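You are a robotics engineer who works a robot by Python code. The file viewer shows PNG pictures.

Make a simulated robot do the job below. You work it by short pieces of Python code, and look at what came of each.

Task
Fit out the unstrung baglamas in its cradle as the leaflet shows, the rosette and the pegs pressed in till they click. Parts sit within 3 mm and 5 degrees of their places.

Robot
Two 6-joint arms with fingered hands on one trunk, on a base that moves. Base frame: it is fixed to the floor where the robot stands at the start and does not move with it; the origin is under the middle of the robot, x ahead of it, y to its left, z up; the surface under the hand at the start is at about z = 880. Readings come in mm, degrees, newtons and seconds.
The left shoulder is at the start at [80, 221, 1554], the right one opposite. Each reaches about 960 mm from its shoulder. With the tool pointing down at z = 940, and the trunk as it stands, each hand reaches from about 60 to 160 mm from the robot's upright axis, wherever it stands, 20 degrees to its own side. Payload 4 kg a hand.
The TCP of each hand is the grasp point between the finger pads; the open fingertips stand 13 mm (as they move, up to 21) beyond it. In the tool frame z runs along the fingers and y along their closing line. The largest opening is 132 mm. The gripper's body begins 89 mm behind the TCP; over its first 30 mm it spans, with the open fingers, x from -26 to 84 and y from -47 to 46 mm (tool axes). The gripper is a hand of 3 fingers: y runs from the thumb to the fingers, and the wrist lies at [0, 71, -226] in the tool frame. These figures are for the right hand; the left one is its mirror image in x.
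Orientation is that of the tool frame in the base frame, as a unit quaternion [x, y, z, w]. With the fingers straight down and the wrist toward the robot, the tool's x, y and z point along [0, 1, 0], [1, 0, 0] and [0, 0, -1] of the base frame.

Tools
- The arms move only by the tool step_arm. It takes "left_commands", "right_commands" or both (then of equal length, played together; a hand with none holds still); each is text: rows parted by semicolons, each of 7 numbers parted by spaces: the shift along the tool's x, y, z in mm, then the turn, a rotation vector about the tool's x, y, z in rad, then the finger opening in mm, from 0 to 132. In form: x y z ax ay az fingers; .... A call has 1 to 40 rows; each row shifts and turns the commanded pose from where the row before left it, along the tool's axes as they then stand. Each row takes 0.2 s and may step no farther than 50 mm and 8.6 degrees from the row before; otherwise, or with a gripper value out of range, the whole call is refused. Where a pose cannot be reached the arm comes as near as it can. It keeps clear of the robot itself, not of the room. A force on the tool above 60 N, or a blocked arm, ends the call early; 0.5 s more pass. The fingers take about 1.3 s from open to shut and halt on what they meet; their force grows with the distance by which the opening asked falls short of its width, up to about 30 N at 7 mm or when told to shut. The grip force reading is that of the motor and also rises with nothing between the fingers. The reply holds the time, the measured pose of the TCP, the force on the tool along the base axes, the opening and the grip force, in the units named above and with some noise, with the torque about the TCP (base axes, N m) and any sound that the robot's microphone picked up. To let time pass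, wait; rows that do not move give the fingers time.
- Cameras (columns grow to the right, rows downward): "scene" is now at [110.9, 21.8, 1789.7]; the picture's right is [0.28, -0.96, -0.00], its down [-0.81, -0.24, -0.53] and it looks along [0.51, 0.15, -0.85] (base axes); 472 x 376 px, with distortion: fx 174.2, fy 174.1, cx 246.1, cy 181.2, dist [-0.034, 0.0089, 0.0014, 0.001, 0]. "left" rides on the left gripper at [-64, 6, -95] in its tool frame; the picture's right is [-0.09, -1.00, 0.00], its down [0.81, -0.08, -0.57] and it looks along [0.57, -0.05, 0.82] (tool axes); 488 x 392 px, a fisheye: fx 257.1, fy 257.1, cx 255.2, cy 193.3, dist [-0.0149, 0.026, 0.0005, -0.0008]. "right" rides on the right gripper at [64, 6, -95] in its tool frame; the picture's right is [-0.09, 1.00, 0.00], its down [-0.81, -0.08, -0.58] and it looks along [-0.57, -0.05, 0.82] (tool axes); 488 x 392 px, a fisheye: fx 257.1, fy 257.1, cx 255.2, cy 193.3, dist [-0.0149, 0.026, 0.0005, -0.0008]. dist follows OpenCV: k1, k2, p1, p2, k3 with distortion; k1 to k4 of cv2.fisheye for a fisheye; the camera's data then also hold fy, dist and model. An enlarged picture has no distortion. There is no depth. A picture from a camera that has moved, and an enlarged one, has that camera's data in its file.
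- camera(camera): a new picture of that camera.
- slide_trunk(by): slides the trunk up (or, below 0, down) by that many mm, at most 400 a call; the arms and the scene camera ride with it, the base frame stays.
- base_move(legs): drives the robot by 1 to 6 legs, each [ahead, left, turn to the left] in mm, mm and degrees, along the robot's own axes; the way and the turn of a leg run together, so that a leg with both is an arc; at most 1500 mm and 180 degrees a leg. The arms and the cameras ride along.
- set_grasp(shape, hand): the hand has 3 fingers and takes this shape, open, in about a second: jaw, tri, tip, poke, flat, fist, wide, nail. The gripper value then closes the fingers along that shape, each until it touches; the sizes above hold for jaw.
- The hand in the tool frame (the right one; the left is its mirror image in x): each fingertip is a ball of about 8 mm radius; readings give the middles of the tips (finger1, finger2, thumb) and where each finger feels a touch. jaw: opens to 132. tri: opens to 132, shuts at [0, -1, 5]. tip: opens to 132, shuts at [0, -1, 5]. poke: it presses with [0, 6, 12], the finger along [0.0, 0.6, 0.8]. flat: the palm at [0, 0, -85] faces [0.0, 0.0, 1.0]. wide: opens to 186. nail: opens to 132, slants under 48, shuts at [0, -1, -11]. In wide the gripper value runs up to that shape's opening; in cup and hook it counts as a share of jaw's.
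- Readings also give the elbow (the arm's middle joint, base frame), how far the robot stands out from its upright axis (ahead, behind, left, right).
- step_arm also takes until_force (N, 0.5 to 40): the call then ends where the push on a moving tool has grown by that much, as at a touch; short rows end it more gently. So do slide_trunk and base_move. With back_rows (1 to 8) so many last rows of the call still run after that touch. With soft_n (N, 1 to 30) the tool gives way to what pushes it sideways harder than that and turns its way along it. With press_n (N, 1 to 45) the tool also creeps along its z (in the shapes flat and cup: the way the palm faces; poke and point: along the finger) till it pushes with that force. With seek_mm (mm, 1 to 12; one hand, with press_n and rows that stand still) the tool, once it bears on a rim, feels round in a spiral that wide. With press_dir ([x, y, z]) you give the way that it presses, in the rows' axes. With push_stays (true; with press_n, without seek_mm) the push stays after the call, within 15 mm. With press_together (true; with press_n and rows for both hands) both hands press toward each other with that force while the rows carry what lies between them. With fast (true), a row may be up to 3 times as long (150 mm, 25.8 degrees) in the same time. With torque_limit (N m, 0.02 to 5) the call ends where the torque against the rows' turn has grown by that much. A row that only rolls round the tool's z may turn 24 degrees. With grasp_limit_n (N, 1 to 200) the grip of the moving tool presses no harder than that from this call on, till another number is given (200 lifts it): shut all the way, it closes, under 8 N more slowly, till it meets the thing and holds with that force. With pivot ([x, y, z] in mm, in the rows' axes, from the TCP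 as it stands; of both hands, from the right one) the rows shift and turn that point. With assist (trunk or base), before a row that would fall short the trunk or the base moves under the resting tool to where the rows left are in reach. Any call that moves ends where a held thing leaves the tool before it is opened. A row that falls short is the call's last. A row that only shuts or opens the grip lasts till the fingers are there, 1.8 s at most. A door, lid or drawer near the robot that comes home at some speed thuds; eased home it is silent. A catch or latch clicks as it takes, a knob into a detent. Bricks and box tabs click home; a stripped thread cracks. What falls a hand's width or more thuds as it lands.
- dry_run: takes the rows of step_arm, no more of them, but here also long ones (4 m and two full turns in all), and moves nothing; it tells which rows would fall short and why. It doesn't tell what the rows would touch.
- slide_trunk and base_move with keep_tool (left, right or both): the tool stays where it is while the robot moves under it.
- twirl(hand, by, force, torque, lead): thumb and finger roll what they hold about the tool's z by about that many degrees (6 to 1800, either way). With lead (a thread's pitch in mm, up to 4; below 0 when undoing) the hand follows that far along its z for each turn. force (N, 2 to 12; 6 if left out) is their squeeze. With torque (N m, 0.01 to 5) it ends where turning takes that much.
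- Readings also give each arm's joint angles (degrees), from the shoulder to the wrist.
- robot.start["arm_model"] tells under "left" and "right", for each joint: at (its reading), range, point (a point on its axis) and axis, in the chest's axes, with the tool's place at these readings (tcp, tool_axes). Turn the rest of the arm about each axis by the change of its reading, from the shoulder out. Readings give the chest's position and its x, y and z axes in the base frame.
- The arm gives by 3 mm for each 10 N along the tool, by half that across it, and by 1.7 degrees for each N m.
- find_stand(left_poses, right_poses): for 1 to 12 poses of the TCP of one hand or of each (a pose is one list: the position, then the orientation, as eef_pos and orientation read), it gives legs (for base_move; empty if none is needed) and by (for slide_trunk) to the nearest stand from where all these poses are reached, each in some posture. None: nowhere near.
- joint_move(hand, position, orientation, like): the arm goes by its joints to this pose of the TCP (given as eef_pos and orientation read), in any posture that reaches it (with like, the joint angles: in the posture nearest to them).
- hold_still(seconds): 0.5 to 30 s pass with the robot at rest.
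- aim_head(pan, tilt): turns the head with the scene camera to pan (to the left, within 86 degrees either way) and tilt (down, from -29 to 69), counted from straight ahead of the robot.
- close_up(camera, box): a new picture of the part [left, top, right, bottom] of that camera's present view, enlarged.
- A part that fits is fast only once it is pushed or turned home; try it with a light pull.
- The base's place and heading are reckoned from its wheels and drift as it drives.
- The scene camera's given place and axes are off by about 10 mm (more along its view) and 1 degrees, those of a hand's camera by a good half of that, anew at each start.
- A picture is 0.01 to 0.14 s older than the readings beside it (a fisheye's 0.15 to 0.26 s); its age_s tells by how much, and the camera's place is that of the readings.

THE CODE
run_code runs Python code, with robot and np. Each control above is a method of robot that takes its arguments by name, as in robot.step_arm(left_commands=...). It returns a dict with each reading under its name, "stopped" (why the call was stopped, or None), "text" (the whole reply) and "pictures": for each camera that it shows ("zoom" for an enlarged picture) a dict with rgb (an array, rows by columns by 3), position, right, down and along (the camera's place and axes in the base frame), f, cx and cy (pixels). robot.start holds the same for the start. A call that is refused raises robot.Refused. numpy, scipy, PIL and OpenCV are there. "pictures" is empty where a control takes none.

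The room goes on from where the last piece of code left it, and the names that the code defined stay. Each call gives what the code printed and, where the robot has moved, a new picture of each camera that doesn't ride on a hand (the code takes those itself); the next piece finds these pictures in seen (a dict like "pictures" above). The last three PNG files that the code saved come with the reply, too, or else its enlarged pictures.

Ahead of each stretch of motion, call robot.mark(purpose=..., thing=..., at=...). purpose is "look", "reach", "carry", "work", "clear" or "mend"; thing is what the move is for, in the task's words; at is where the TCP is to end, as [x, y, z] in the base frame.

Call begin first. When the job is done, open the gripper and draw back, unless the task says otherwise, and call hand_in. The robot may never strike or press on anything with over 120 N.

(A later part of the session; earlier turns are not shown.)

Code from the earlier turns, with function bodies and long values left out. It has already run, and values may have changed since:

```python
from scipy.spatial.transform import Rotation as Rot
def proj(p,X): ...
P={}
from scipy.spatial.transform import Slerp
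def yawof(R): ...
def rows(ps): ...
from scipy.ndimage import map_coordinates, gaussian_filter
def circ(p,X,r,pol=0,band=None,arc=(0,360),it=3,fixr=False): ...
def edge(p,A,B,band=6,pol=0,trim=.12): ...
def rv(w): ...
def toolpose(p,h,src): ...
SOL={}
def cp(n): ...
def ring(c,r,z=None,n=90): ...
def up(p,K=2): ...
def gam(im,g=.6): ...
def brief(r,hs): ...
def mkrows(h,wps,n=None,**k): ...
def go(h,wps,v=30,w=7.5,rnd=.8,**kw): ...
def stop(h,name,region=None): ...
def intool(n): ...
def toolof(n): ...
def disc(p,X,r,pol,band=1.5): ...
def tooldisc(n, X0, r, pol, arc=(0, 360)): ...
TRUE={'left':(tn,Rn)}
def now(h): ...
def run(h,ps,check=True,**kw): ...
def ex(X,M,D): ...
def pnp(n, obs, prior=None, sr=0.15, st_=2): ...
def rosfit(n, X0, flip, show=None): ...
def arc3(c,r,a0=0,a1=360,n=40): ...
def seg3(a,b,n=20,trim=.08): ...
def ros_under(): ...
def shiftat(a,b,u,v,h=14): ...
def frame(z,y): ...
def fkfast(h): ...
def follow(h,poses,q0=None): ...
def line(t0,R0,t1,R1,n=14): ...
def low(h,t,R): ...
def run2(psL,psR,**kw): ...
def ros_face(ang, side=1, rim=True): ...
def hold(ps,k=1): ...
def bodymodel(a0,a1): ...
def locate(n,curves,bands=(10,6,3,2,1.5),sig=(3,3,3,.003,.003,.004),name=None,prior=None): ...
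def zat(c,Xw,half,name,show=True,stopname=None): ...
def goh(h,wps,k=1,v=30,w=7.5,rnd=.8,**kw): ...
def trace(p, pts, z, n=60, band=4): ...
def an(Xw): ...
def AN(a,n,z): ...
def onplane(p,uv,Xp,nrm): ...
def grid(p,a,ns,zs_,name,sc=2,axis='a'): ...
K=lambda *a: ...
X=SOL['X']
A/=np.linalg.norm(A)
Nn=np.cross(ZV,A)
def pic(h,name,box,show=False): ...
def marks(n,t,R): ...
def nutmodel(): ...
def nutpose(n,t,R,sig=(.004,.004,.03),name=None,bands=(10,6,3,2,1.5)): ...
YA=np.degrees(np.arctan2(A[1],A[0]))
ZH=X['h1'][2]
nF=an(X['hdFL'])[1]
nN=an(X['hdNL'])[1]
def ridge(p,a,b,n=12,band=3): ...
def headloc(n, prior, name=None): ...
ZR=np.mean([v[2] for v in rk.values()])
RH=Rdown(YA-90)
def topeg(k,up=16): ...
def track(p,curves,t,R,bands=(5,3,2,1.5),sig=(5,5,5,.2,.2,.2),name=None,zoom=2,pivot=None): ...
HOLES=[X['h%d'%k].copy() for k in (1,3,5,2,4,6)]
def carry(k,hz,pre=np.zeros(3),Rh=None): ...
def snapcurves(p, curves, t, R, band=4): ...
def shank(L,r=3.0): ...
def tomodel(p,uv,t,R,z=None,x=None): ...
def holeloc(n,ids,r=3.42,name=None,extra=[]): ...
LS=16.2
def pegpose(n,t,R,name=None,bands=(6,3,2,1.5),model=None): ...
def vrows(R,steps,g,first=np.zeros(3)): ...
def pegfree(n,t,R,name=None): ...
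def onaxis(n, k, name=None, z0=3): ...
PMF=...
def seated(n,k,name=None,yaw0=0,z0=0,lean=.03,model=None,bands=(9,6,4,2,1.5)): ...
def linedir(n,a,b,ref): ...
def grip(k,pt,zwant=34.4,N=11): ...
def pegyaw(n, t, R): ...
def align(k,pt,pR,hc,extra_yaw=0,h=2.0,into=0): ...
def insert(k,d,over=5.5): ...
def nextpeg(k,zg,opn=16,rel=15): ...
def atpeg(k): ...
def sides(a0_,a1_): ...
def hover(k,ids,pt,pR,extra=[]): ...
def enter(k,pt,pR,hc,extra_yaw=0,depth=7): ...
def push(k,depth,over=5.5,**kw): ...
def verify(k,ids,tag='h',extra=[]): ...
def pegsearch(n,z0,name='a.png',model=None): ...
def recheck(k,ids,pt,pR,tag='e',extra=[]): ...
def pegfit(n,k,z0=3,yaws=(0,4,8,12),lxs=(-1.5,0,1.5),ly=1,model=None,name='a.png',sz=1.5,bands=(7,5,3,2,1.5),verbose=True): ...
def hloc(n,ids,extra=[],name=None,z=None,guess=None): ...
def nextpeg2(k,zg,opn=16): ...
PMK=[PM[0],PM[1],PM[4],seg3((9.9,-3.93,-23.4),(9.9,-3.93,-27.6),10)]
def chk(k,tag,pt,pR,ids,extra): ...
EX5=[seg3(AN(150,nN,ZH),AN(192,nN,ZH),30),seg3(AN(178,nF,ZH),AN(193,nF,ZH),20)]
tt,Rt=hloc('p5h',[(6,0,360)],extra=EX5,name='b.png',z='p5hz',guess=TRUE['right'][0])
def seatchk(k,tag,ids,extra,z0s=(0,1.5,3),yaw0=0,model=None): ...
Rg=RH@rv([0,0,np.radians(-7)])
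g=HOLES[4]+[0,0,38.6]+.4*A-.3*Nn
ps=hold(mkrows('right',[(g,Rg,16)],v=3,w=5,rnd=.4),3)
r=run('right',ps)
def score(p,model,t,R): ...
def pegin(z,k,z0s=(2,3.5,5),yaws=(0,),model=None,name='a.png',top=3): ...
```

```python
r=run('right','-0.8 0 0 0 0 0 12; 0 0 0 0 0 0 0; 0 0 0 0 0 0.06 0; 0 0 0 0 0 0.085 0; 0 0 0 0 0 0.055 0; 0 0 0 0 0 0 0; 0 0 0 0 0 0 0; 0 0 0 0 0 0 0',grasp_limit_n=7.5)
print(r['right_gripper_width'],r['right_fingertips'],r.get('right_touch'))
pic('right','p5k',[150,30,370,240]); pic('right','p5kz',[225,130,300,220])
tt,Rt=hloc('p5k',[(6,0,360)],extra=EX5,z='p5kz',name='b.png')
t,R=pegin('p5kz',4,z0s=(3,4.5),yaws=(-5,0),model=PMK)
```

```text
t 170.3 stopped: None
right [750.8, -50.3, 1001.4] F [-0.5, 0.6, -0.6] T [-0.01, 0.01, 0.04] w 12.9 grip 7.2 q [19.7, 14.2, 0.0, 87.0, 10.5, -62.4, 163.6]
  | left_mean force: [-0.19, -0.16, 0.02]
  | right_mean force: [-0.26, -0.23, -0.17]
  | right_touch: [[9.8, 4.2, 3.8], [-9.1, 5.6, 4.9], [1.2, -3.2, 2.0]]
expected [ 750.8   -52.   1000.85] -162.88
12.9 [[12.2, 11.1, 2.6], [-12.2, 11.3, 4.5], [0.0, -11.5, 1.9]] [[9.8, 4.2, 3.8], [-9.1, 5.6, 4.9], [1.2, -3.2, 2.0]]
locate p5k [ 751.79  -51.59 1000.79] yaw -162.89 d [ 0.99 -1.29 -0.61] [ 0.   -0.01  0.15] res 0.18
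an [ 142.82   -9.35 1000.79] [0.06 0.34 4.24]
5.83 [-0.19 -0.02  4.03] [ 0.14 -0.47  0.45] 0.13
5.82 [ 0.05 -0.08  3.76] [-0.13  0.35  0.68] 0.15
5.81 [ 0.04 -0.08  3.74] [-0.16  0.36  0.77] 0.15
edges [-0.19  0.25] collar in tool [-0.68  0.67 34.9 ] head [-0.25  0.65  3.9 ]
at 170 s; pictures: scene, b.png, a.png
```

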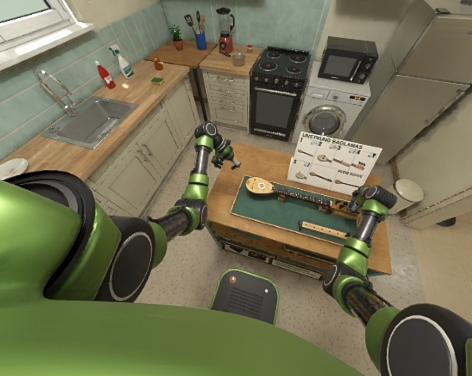

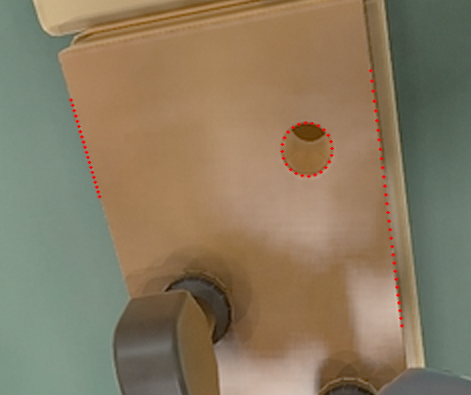

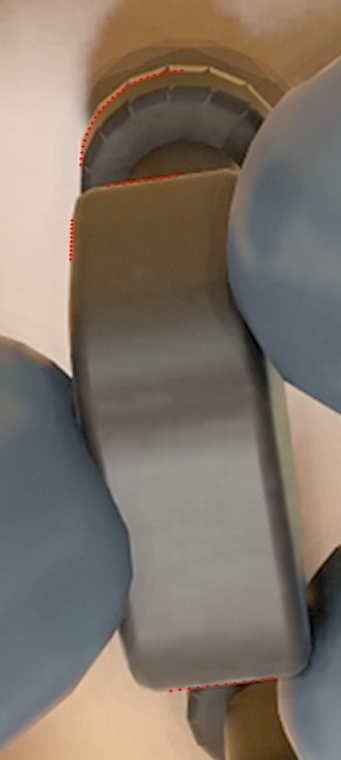

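```python
r=run('right','0 0 0 0 0 0 17',grasp_limit_n=200); print(r['right_gripper_width'],r['right_fingertips'],r.get('right_touch'))
pic('right','p5l',[150,30,370,240]); pic('right','p5lz',[225,130,300,220])
tt,Rt=hloc('p5l',[(6,0,360)],extra=EX5,z='p5lz',guess=TRUE['right'][0])
t,R=pegin('p5lz',4,z0s=(3,4.5),yaws=(0,),model=PMF)
turn=np.degrees(Rot.from_matrix(RH.T@R).as_rotvec())[2]
def thumbover(k,t,R,yaw=-4,opn=17):
    tt,Rt=TRUE['right']; Rp=RH@rv([0,0,np.radians(yaw)]); top=t-36*R[:,2]; th=np.array([0,-17.3,4.]); g=top+[0,0,12.5]-Rp@th+.5*Nn
    robot.mark(purpose='work',thing='peg %d: press it home with the thumb till it clicks'%(k+1),at=(g-[0,0,7]).tolist())
    Rm=Slerp([0,1],Rot.from_matrix(np.array([Rt,Rp])))([.25,.7]).as_matrix()
    ps=hold(mkrows('right',[(np.r_[tt[:2],g[2]-3.5]-1.*Nn,Rm[0],opn,6),(g+[0,0,.5]+6*Nn,Rm[1],opn,6),(g,Rp,opn,5)],w=4,rnd=.4),2)
    r=run('right',ps,grasp_limit_n=200); return r,top
if abs(turn)<2.5:
    r,top=thumbover(4,t,R)
    pic('right','p5m',[130,40,350,260],show=True)
    tt,Rt=hloc('p5m',[(6,0,360)],name='b.png',extra=EX5,guess=TRUE['right'][0])
    print('thumb',an(tt+Rt@np.array(r['right_fingertips'][2])),'top',an(top))
```

```text
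t 171.6 stopped: None
right [750.5, -50.1, 1001.6] F [0.5, -0.4, 0.1] T [0.01, 0.04, 0.0] w 15.8 grip 0.1 q [19.7, 14.2, 0.0, 87.1, 10.5, -62.4, 163.6]
  | left_mean force: [0.05, 0.03, -0.11]
  | right_mean force: [-0.1, 0.1, 0.2]
  | right_touch: [-, -, [8.2, -16.6, 6.9]]
expected [ 751.79  -51.59 1000.79] -162.89
15.8 [[12.4, 15.8, 5.3], [-11.7, 16.1, 5.2], [0.4, -16.0, 4.3]] [None, None, [8.2, -16.6, 6.9]]
locate p5l [ 751.6   -51.56 1000.92] yaw -162.84 d [ 1.1  -1.46 -0.68] [-0.   -0.01  0.19] res 0.16
an [ 142.72   -9.52 1000.92] [0.07 0.36 4.2 ]
11.95 [ 0.04 -0.1   3.81] [0.02 0.32 0.74] 0.26
11.95 [ 0.04 -0.1   3.82] [0.02 0.31 0.74] 0.26
11.95 [ 0.04 -0.1   3.82] [0.02 0.31 0.74] 0.26
edges [-0.02  0.36] collar in tool [-0.36  0.54 35.22] head [-0.34  0.52  4.22]
t 173.6 stopped: None
right [735.9, -59.0, 1018.5] F [-0.9, -0.1, -0.5] T [-0.01, -0.01, -0.03] w 18.3 grip 0.1 q [21.9, 12.7, 0.0, 91.9, 17.0, -68.3, 153.9]
  | left_mean force: [-0.21, -0.1, 0.38]
  | right_mean force: [-0.18, -0.45, 0.08]
expected [ 735.84  -58.61 1018.21] -154.65
locate p5m [ 735.75  -59.76 1018.02] yaw -154.91 d [-0.15 -0.76 -0.48] [0.   0.01 0.04] res 0.1
an [ 144.59  -27.26 1018.02] [-0.14 -0.04 -3.74]
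thumb [ 143.53   -9.5  1013.88] top [ 142.35  -10.   1001.7 ]
at 174 s; pictures: scene, a.png, p5m.png, b.png
```

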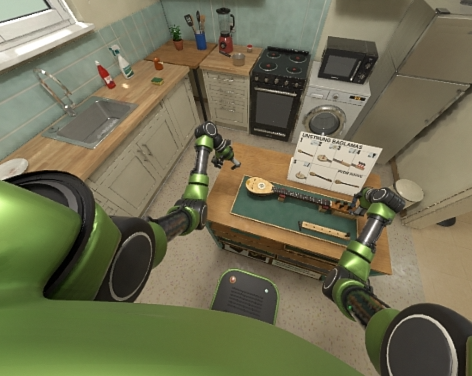

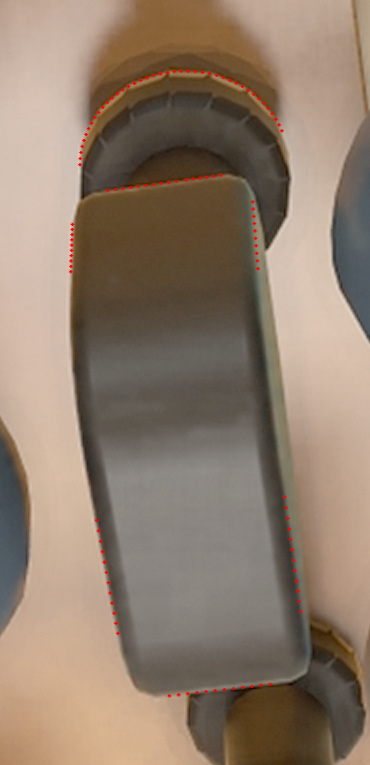

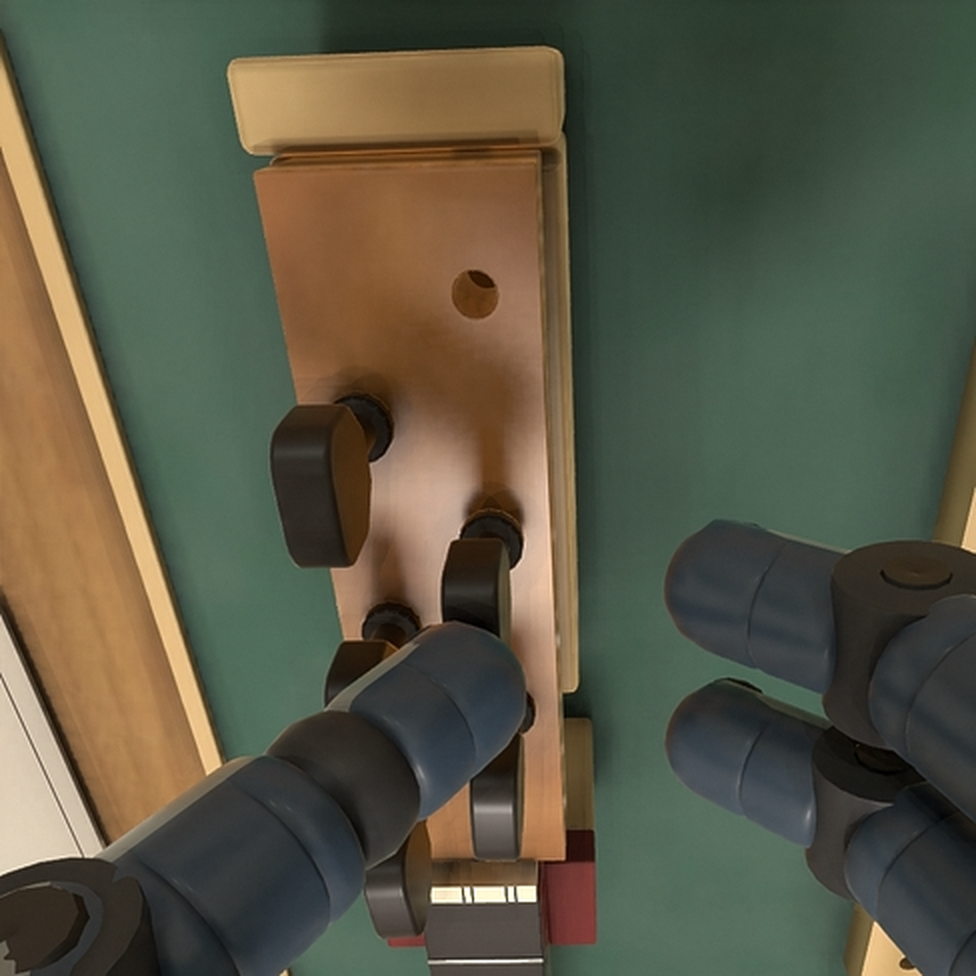

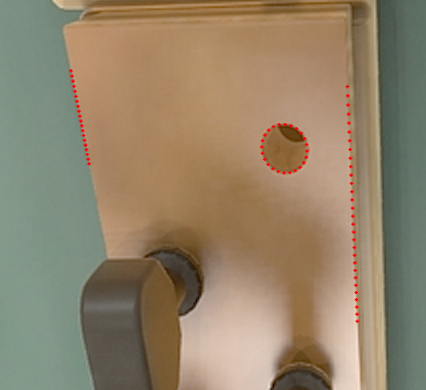

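```python
def nearyaw(n,t,R):
    p=cp(n); a,b=(10.3,-2.6,-21.67),(10.3,2.6,-21.67)
    N_=edge(p,proj(p,t+R@np.array(a)),proj(p,t+R@np.array(b)),5,trim=.02); d=RH.T@np.cross(N_,R[:,2]); d*=np.sign(d[1]); return np.degrees(np.arctan2(-d[0],d[1]))
pic('right','p5mz',[215,135,275,195]); SOL['D']['p5mz']=SOL['D']['p5m']; y=nearyaw('p5mz',t,R); print('turn',y)
if abs(y)<3:
    r=run('right',vrows(Rt,[2,2,2,2,2,2,2,2,1.5,-4,-4],17,-.9*A),until_force=17,back_rows=2)
    print(r['right_gripper_width'],r['right_fingertips'],r.get('right_touch'))
    pic('right','p5n',[130,40,350,260],show=True); pic('right','p5nz',[215,135,275,195])
    tt,Rt=hloc('p5n',[(6,0,360)],extra=EX5,z='p5nz'); print('turn',nearyaw('p5nz',HOLES[4],RH))
```

```text
turn 0.6615425823083696
t 177.0 stopped: None
right [738.6, -57.3, 1016.4] F [0.5, 0.2, -1.1] T [0.02, 0.01, 0.02] w 16.8 grip 0.0 q [21.9, 12.7, 0.0, 91.2, 17.6, -67.0, 153.1]
  | a touch in row 10; it went on from row 11
  | heard: snap
expected [ 735.38  -58.93 1008.52] -154.91
16.8 [[11.8, 17.4, 4.3], [-11.7, 16.1, 5.2], [0.1, -17.8, 4.1]] None
locate p5n [ 738.7   -58.6  1013.95] yaw -154.53 d [ 0.1  -1.3  -2.45] [-0.02 -0.01  0.11] res 0.11
an [ 144.59  -24.1  1013.95] [ 0.53  0.03 -4.12]
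turn 0.3548100877570323
at 177 s; pictures: scene, p5n.png
```

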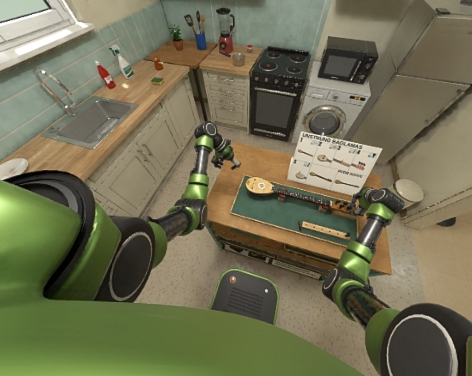

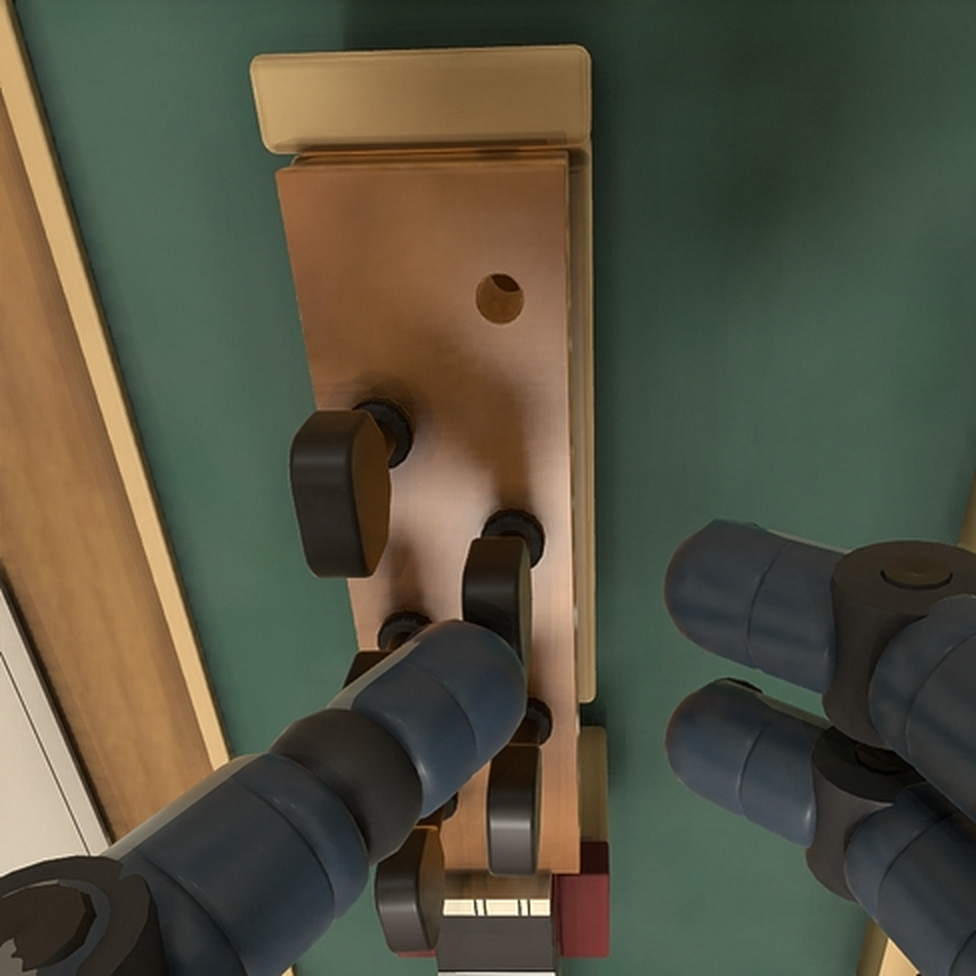

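```python
pic('right','p5o',[130,40,350,260]); tt,Rt=hloc('p5o',[(6,0,360)],extra=EX5)
ps,g=nextpeg2(5,ZR+35.2)
print(robot.dry_run(right_commands=rows(ps))['text'])
for p_,R_,o in ps: print(np.round(an(p_),1),round(yawof(R_)),end=' | ')
```

```text
locate p5o [ 738.7   -58.61 1013.95] yaw -154.53 d [ 0.1  -1.31 -2.45] [-0.02 -0.01  0.11] res 0.12
an [ 144.59  -24.1  1013.95] [ 0.53  0.03 -4.12]
rows 19 margin 2.1 [  33.   14.   77.   36. -111.   65.]
every row is in reach
right fingertips at the last pose, as now bent (base frame): [[663.0, -123.0, 941.0], [641.0, -131.0, 941.0], [640.0, -95.0, 942.0]]
[ 144.6  -24.1 1014. ] -155 | [ 144.6  -24.2 1015.1] -154 | [ 145.   -26.5 1018.4] -152 | [ 146.   -32.8 1019.9] -147 | [ 147.4  -40.9 1019.2] -140 | [ 148.8  -49.1 1018.3] -132 | [ 150.1  -57.3 1017.4] -125 | [ 151.5  -65.7 1016.1] -118 | [ 153.   -74.9 1012.4] -110 | [ 154.6  -84.9 1006.2] -103 | [156.3 -95.2 999.5] -96 | [ 157.9 -105.5  992.8] -88 | [ 159.5 -115.6  985.5] -81 | [ 160.8 -124.2  975.3] -74 | [ 161.4 -128.9  962.8] -70 | [ 161.6 -129.9  952.2] -69 | [ 161.6 -130.   946.4] -69 | [ 161.6 -130.   945.4] -69 | [ 161.6 -130.   945.4] -69 | [ 161.6 -130.   945.4] -69 |
at 177 s; pictures: scene, 611_zoom.png
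```

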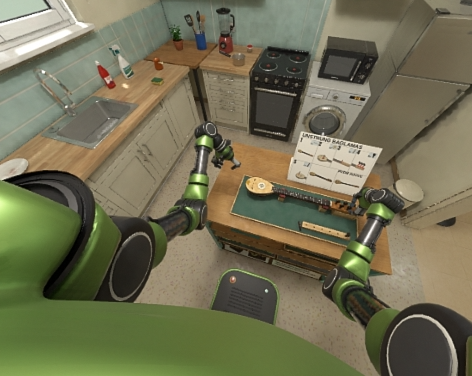

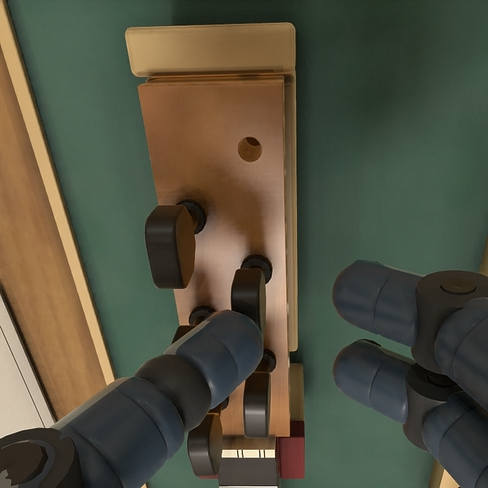

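```python
robot.mark(purpose='reach',thing='peg 6',at=g.tolist())
r=run('right',ps)
if r: pt,pR=atpeg(5); print(r['right_fingertips'])
```

```text
t 181.1 stopped: None
right [646.1, -112.2, 946.2] F [-1.0, 0.6, 0.3] T [0.01, -0.03, -0.01] w 16.2 grip 0.0 q [32.8, 13.5, 0.0, 78.6, 35.9, -111.6, 65.5]
  | left_mean force: [-0.15, 0.15, 0.2]
  | right_mean force: [-0.7, -0.2, 0.46]
expected [ 646.28 -112.95  945.38] -68.65
locate p6a [ 646.03 -112.27  946.04] yaw -68.7 d [-0.07 -0.07 -0.16] [0.01 0.   0.05] res 0.13
peg [-0.08  0.82 35.88] [0.04 0.33 0.1 ] tip [ 0.01  0.8  52.08] 0.19
[[12.2, 16.0, 5.3], [-11.7, 16.1, 5.2], [0.1, -17.8, 4.1]]
at 181 s; pictures: scene, b.png, a.png
```

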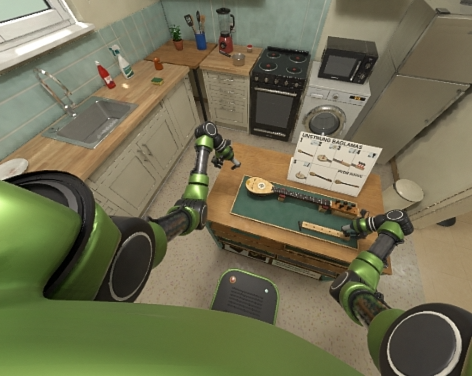

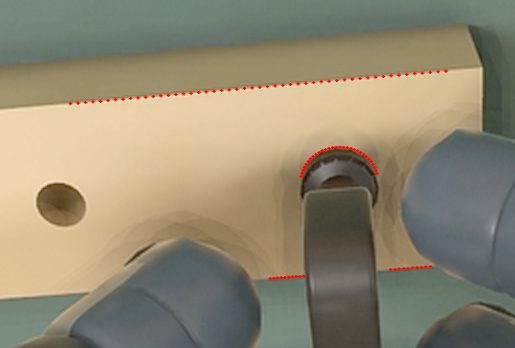

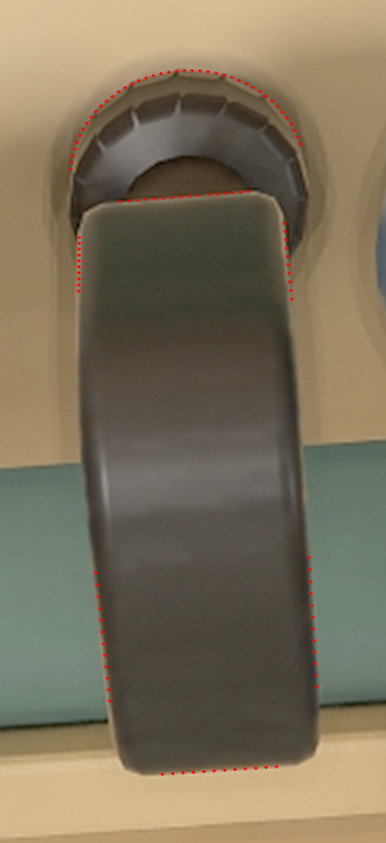

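```python
r=run('right','-0.25 0.9 0.7 0 0 0 12; 0 0 0 0 0 0 0',grasp_limit_n=7); print(r['right_fingertips'],r.get('right_touch'))
pic('right','p6g',[225,135,295,215])
pt,pR=pegpose('p6g',np.array([0.1,-.3,35.2]),np.eye(3),name='a.png',bands=(8,5,3,2,1.5),model=PMK); dy=pegyaw('p6g',pt,pR); print(dy,'head',pt-31*pR[:,2])
```

```text
t 182.4 stopped: None
right [646.6, -112.4, 944.9] F [0.1, -0.2, 0.3] T [0.02, -0.01, 0.04] w 7.1 grip 7.0 q [32.9, 13.6, 0.0, 78.5, 35.8, -111.5, 65.4]
  | right_touch: [[10.0, 4.5, 5.1], [-10.0, 3.8, 5.4], [0.1, -3.6, 3.2]]
expected [ 646.12 -113.2   945.33] -68.7
[[12.6, 9.6, 4.8], [-12.5, 9.9, 5.4], [0.0, -9.6, 2.8]] [[10.0, 4.5, 5.1], [-10.0, 3.8, 5.4], [0.1, -3.6, 3.2]]
peg [-0.09 -0.03 35.05] [-0.11  0.26  0.96] tip [-0.02  0.   51.25] 0.31
[-0.23 -0.56] head [-0.23 -0.09  4.05]
at 182 s; pictures: scene, a.png
```

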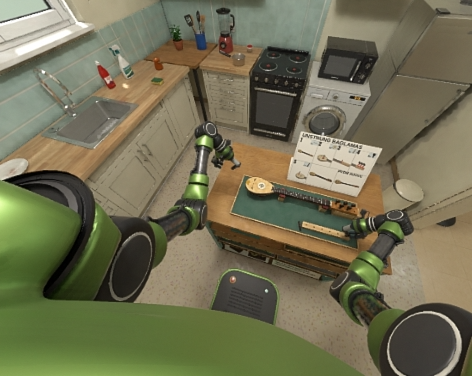

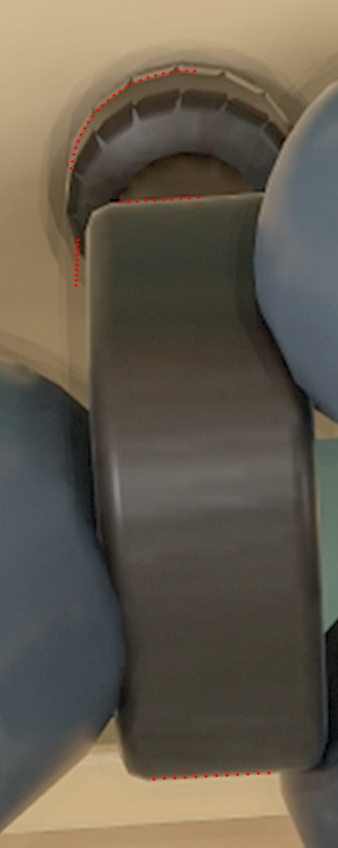

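```python
Rh=RH@rv(np.radians([-2,0,-.5])); pR0=rv(np.radians([2,0,.5])); tip=np.array([-.2,0,4.1])+47.2*pR0[:,2]
r=carry(5,4.5,pre=tip+Rh.T@(1.2*A),Rh=Rh)
print(r['right_fingertips'],r.get('right_touch'))
pic('right','p6c',[150,30,370,240],show=True); pic('right','p6d',[225,120,295,215])
pt,pR=pegsearch('p6d',35.05)
```

```text
rows 20 margin 2.1 [ 24.  19.  83.  16. -67. 155.]
t 186.5 stopped: None
right [765.0, -85.7, 1017.1] F [-0.2, -0.4, -0.1] T [0.01, -0.02, -0.01] w 5.6 grip 6.5 q [24.1, 18.1, 0.0, 84.6, 15.6, -67.8, 154.5]
  | left_mean force: [-0.04, -0.09, -0.07]
  | right_mean force: [0.04, 0.1, -0.28]
  | right_touch: [[10.3, 4.1, 5.7], [-9.8, 3.8, 5.5], [-0.8, -3.8, 3.6]]
expected [ 764.71  -85.88 1017.7 ] -158.15
[[11.8, 9.8, 5.6], [-12.5, 9.9, 5.4], [0.4, -11.3, 3.9]] [[10.3, 4.1, 5.7], [-9.8, 3.8, 5.5], [-0.8, -3.8, 3.6]]
peg [-0.28 -1.38 34.86] [ 2.79 -0.26  0.26] tip [-0.35 -2.17 51.04] 0.24
edges [0.29 0.01]
at 187 s; pictures: scene, p6c.png, a.png
```

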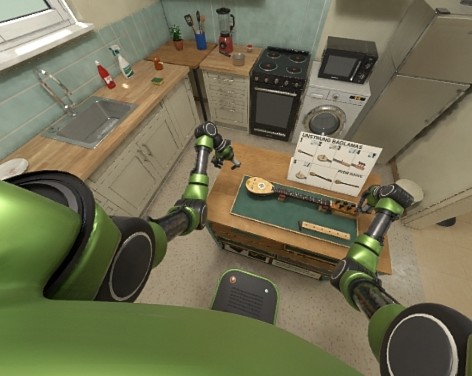

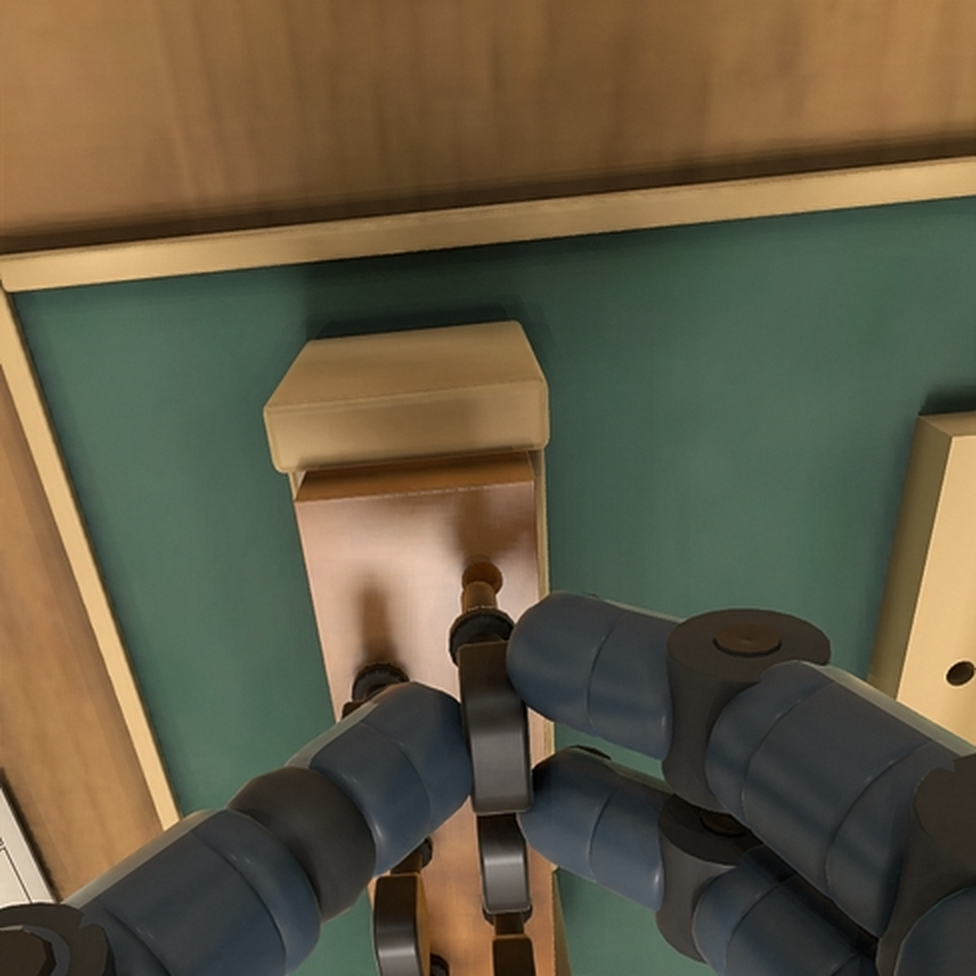

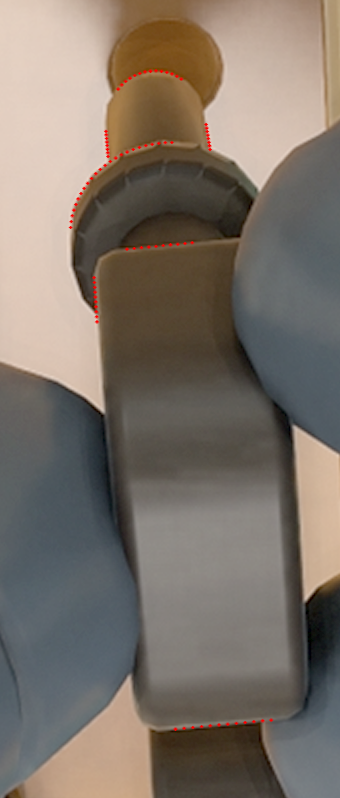

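```python
pic('right','p6e',[200,115,290,205])
EX6=[seg3(AN(197.13,-18,ZH),AN(197.13,18,ZH),30),seg3(AN(177,nN,ZH),AN(195,nN,ZH),24),seg3(AN(158,nF,ZH),AN(195,nF,ZH),30)]
tt,Rt=hloc('p6e',[(6,YA-100,YA+100)],extra=EX6,name='b.png',z='p6d')
c,r_,e=circ(cp('p6d'),HOLES[5],3.43,0,band=.7,arc=(YA-100,YA+90),fixr=True); print('hole seen',an(c)-an(HOLES[5]),round(e,3))
print('tip-hole',an(tt+Rt@(pt+LS*pR[:,2]))-an(c),'lean/turn',np.degrees(Rot.from_matrix(RH.T@Rt@pR).as_rotvec()))
```

```text
locate p6e [ 765.3   -85.89 1016.83] yaw -158.08 d [ 0.3  -0.19 -0.27] [-0.04  0.01  0.04] res 0.14
an [ 179.68   -9.26 1016.83] [-2.09  0.36 -0.57]
hole seen [ 0.04 -0.08  0.  ] 0.054
tip-hole [-0.86  1.07  3.85] lean/turn [ 0.7   0.09 -0.16]
at 187 s; pictures: b.png
```

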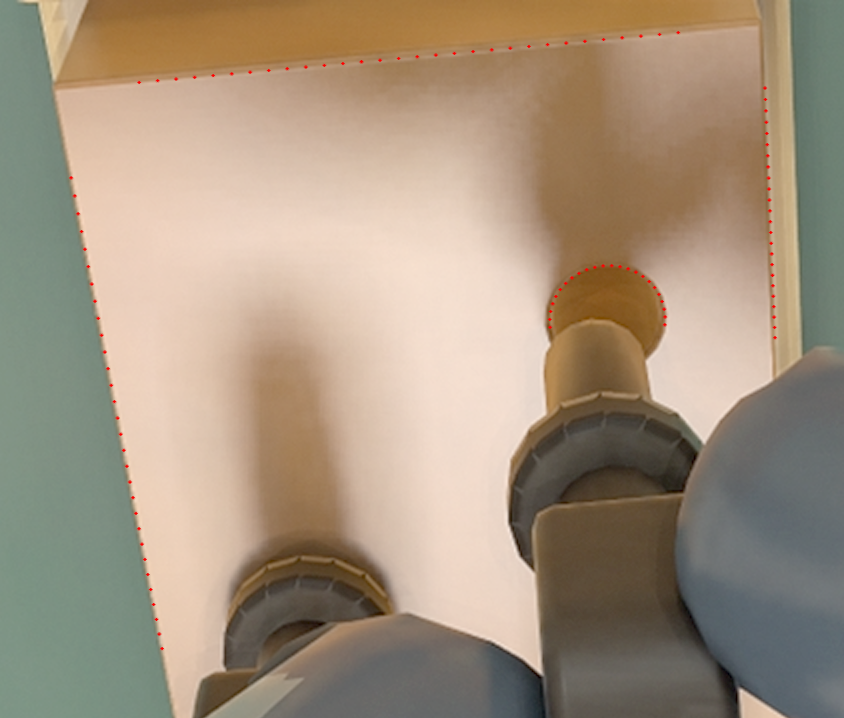

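```python
r=enter(5,pt,pR,c-.3*Nn)
print(r['right_fingertips'],r.get('right_touch'))
pic('right','p6f',[200,110,290,200]); pic('right','p6fz',[225,120,295,215])
pt,pR=pegpose('p6fz',pt,pR,name='a.png',bands=(5,3,2,1.5),model=PMK); dy=pegyaw('p6fz',pt,pR); print('edges',dy); pR=pR@rv([0,0,np.radians(dy.mean())])
tt,Rt=hloc('p6f',[(6,YA-60,YA+60)],extra=EX6,name='b.png',z='p6fz',guess=TRUE['right'][0]+[0,0,1]); d=an(tt+Rt@(pt+LS*pR[:,2]))-an(HOLES[5])
print('tip-hole',d,'lean/turn',np.degrees(Rot.from_matrix(RH.T@Rt@pR).as_rotvec()))
```

```text
t 188.3 stopped: None
right [764.7, -87.1, 1008.3] F [1.2, -0.5, 1.2] T [0.03, 0.03, 0.01] w 5.6 grip 7.0 q [24.3, 18.4, 0.0, 82.8, 15.8, -67.1, 154.1]
  | right_touch: [[10.1, 3.6, 4.8], [-9.7, 4.3, 5.3], [-0.2, -3.8, 4.5]]
expected [ 764.94  -87.04 1005.96] -158.24
[[11.8, 9.8, 5.6], [-12.5, 9.9, 5.4], [-0.5, -9.8, 2.9]] [[10.1, 3.6, 4.8], [-9.7, 4.3, 5.3], [-0.2, -3.8, 4.5]]
peg [-0.01 -1.87 34.75] [3.49 0.11 0.58] tip [ 0.02 -2.85 50.92] 0.28
edges [-0.12 -0.49]
locate p6f [ 764.47  -85.41 1007.07] yaw -158.0 d [-0.23  1.69 -1.23] [-0.08 -0.06  0.08] res 0.17
an [ 178.94   -9.86 1007.07] [-2.7   0.08 -0.65]
tip-hole [-1.45  0.54 -5.83] lean/turn [ 0.78  0.18 -0.38]
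at 188 s; pictures: scene, a.png, b.png
```

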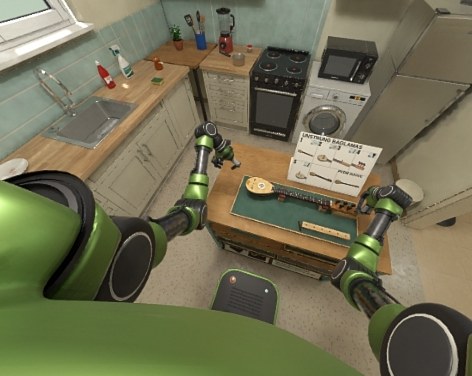

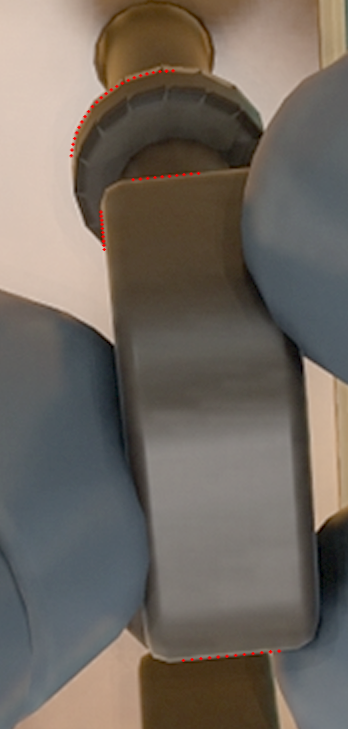

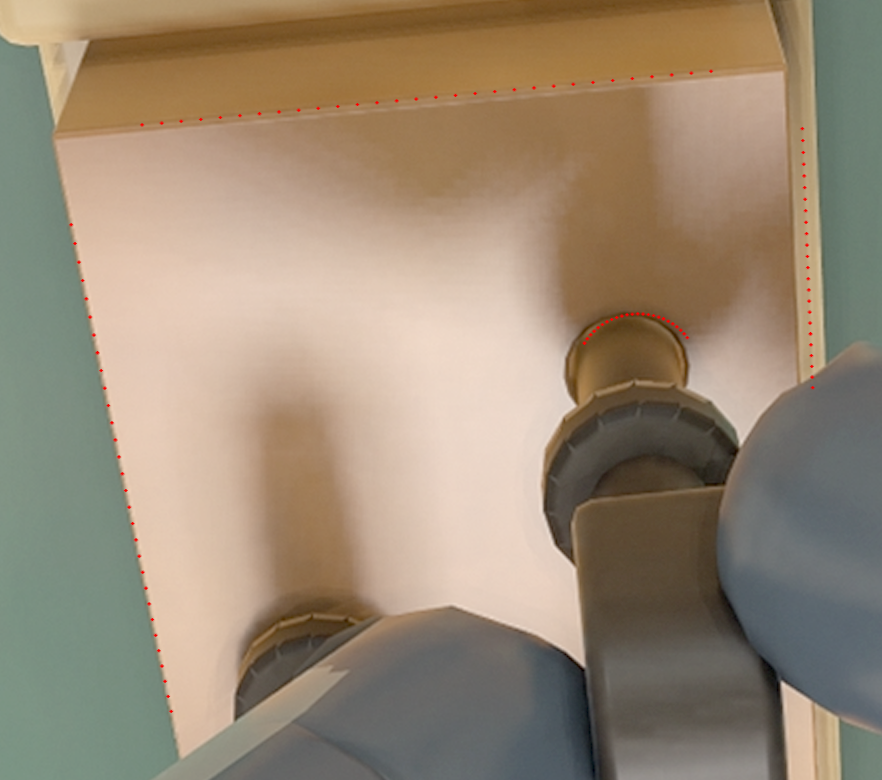

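```python
r=run('right',vrows(Rt,[2.8,3.2,3.0,0,-2.5,-1.7,0],0,0.3*A),grasp_limit_n=9)
print(r['right_fingertips'],r.get('right_touch'))
EX6b=[EX6[0],EX6[2],seg3(AN(183,nN,ZH),AN(195,nN,ZH),24),arc3(X['h5']+[0,0,.1],5.45,YA-60,YA+80,20)]
pic('right','p6h',[200,110,290,200]); pic('right','p6hz',[225,125,300,215])
tt,Rt=hloc('p6h',[],extra=EX6b,name='b.png',z='p6hz')
t,R=pegin('p6hz',5,z0s=(3,4.5,6),yaws=(0,),model=PMK)
```

```text
t 189.9 stopped: None
right [762.9, -87.1, 1002.1] F [0.7, 0.3, -0.9] T [0.02, -0.01, -0.01] w 6.8 grip 8.7 q [24.3, 18.1, 0.0, 82.1, 16.0, -66.2, 153.8]
  | right_touch: [[10.0, 2.9, 3.6], [-9.6, 3.7, 4.6], [0.4, -4.1, 3.8]]
expected [ 764.58  -85.7  1002.26] -158.0
[[11.7, 9.2, 3.9], [-12.5, 9.9, 5.4], [-1.2, -11.3, 2.2]] [[10.0, 2.9, 3.6], [-9.6, 3.7, 4.6], [0.4, -4.1, 3.8]]
locate p6h [ 764.67  -86.88 1001.24] yaw -157.93 d [ 1.77  0.22 -0.86] [-0.06  0.03  0.08] res 0.15
an [ 180.38  -10.21 1001.24] [-2.8  -0.04 -0.72]
4.98 [-0.18 -0.13  5.04] [ 0.33 -0.06 -0.67] 0.17
4.98 [-0.18 -0.13  5.04] [ 0.34 -0.07 -0.68] 0.17
4.98 [-0.18 -0.12  5.05] [ 0.35 -0.09 -0.69] 0.17
edges [ 0.24 -0.31] collar in tool [-0.07 -1.8  34.27] head [-0.07 -0.12  3.32]
at 190 s; pictures: scene, b.png, a.png
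```

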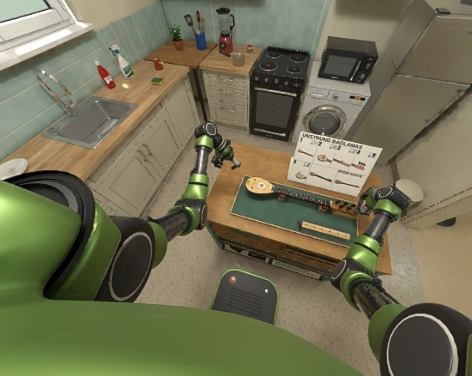

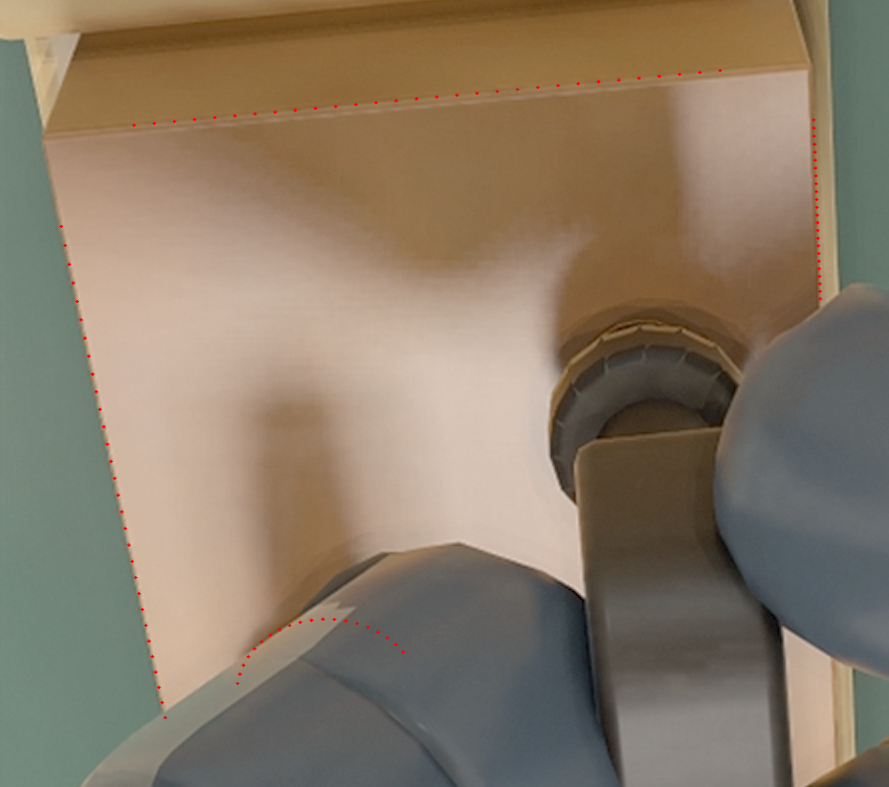

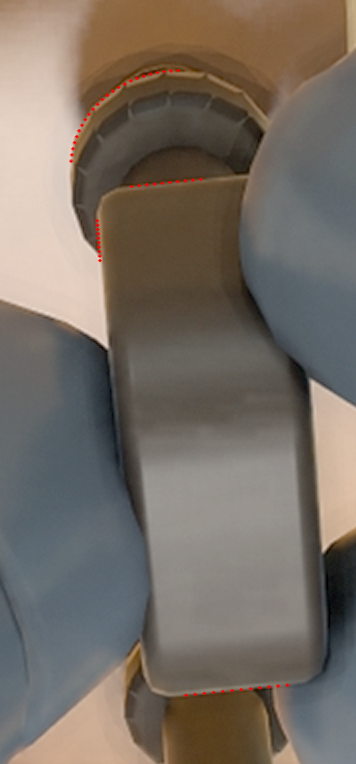

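```python
r=run('right','0 0 0 0 0 0 17',grasp_limit_n=200); print(r['right_gripper_width'],r['right_fingertips'],r.get('right_touch'))
pic('right','p6l',[200,110,290,200]); pic('right','p6lz',[225,130,300,220])
tt,Rt=hloc('p6l',[],extra=EX6b[:3],z='p6lz',guess=TRUE['right'][0])
t,R=pegin('p6lz',5,z0s=(3.5,5),yaws=(0,),model=PMF)
turn=np.degrees(Rot.from_matrix(RH.T@R).as_rotvec())[2]
if abs(turn)<2.5:
    r,top=thumbover(5,t,R,yaw=-3)
    pic('right','p6m',[190,100,290,200])
    tt,Rt=hloc('p6m',[],name='b.png',extra=[EX6[0],EX6[2],seg3(AN(183,nN,ZH),AN(195,nN,ZH),24),arc3(X['h5']+[0,0,.1],5.45,YA-60,YA+80,20)],guess=TRUE['right'][0])
    print('thumb',an(tt+Rt@np.array(r['right_fingertips'][2])),'top',an(top))
    pic('right','p6mz',[215,135,275,195]); SOL['D']['p6mz']=SOL['D']['p6m']; y=nearyaw('p6mz',t,R); print('turn',y)
```

```text
t 191.0 stopped: None
right [763.9, -87.2, 1003.0] F [0.0, -1.2, -0.4] T [-0.06, -0.02, 0.0] w 16.8 grip 0.0 q [24.3, 18.2, 0.0, 82.1, 15.9, -66.3, 153.8]
  | left_mean force: [-0.02, -0.24, -0.1]
  | right_mean force: [0.62, 0.1, -0.16]
expected [ 764.67  -86.88 1001.24] -157.93
16.8 [[12.3, 15.6, 5.3], [-12.6, 14.9, 4.7], [0.2, -16.7, 3.7]] None
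locate p6l [ 762.83  -83.95 1002.5 ] yaw -157.91 d [-1.07  3.25 -0.5 ] [-0.04  0.02  0.12] res 0.15
an [ 176.98  -10.86 1002.5 ] [-2.67 -0.04 -0.73]
9.01 [ 0.33 -0.39  5.96] [ 0.62 -2.38 -2.82] 0.58
8.97 [ 0.27 -0.37  5.66] [ 0.65 -2.23 -2.71] 0.61
8.94 [ 0.31 -0.41  5.71] [ 0.59 -2.28 -2.84] 0.54
edges [ 3.12 -2.92] collar in tool [ 3.92 -2.03 34.45] head [ 5.17 -0.31  3.52]
at 191 s; pictures: scene, a.png
```

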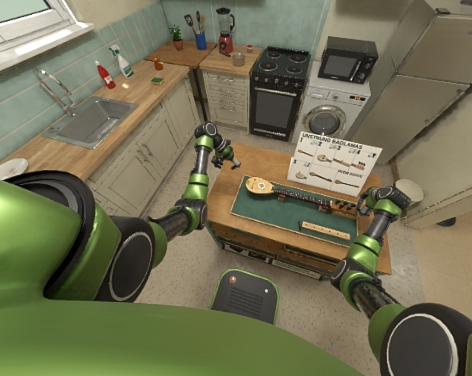

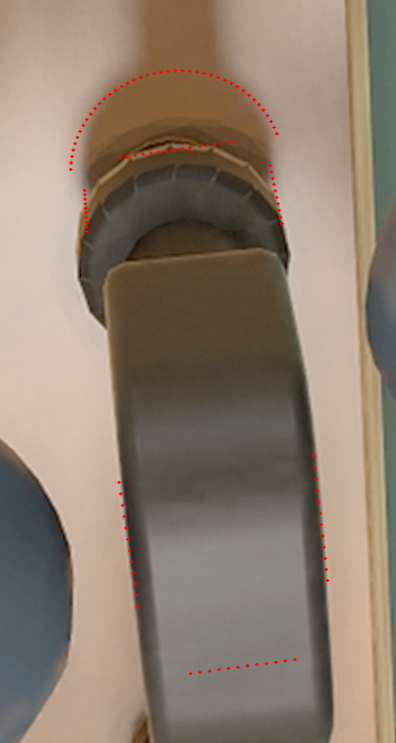

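```python
t0,R0=toolof('p6h')
tt,Rt=locate('p6l',EX6b[:3],bands=(5,3,2,1.5),sig=(1,1,1,.004,.004,.005),name='b.png',prior=(t0,R0)); SOL['D']['p6lz']=SOL['D']['p6l']; TRUE['right']=(tt,Rt); print(an(tt))
t,R=pegin('p6lz',5,z0s=(3.5,5),yaws=(0,),model=PMF)
turn=np.degrees(Rot.from_matrix(RH.T@R).as_rotvec())[2]
if abs(turn)<2 and np.linalg.norm(tt-t0)<1:
    r,top=thumbover(5,t,R,yaw=-3)
    pic('right','p6m',[190,100,290,200])
    tt,Rt=locate('p6m',[EX6[0],EX6[2],seg3(AN(183,nN,ZH),AN(195,nN,ZH),24),arc3(X['h5']+[0,0,.1],5.45,YA-60,YA+80,20)],bands=(10,6,3,2,1.5),sig=(1.5,1.5,1,.004,.004,.005),name='b.png',prior=(TRUE['right'][0],toolpose(P['p6m'],'right','eef')[1])); TRUE['right']=(tt,Rt)
    print('thumb',an(tt+Rt@np.array(r['right_fingertips'][2])),'top',an(top))
    pic('right','p6mz',[215,135,275,195]); SOL['D']['p6mz']=SOL['D']['p6m']; y=nearyaw('p6mz',t,R); print('turn',y)
```

```text
locate p6l [764.64 -86.2  999.01] yaw -157.83 d [ 0.74  1.   -3.99] [-0.08  0.16  0.21] res 0.12
[179.73  -9.98 999.01]
12.46 [-0.83  0.44  2.46] [ 0.66  0.   -0.92] 0.31
12.46 [-0.83  0.44  2.46] [ 0.66  0.01 -0.92] 0.31
12.46 [-0.83  0.44  2.45] [ 0.66  0.01 -0.92] 0.31
edges [0.18 0.39] collar in tool [-0.1  -2.2  34.67] head [-0.14 -0.3   3.72]
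at 191 s; pictures: b.png, a.png
```

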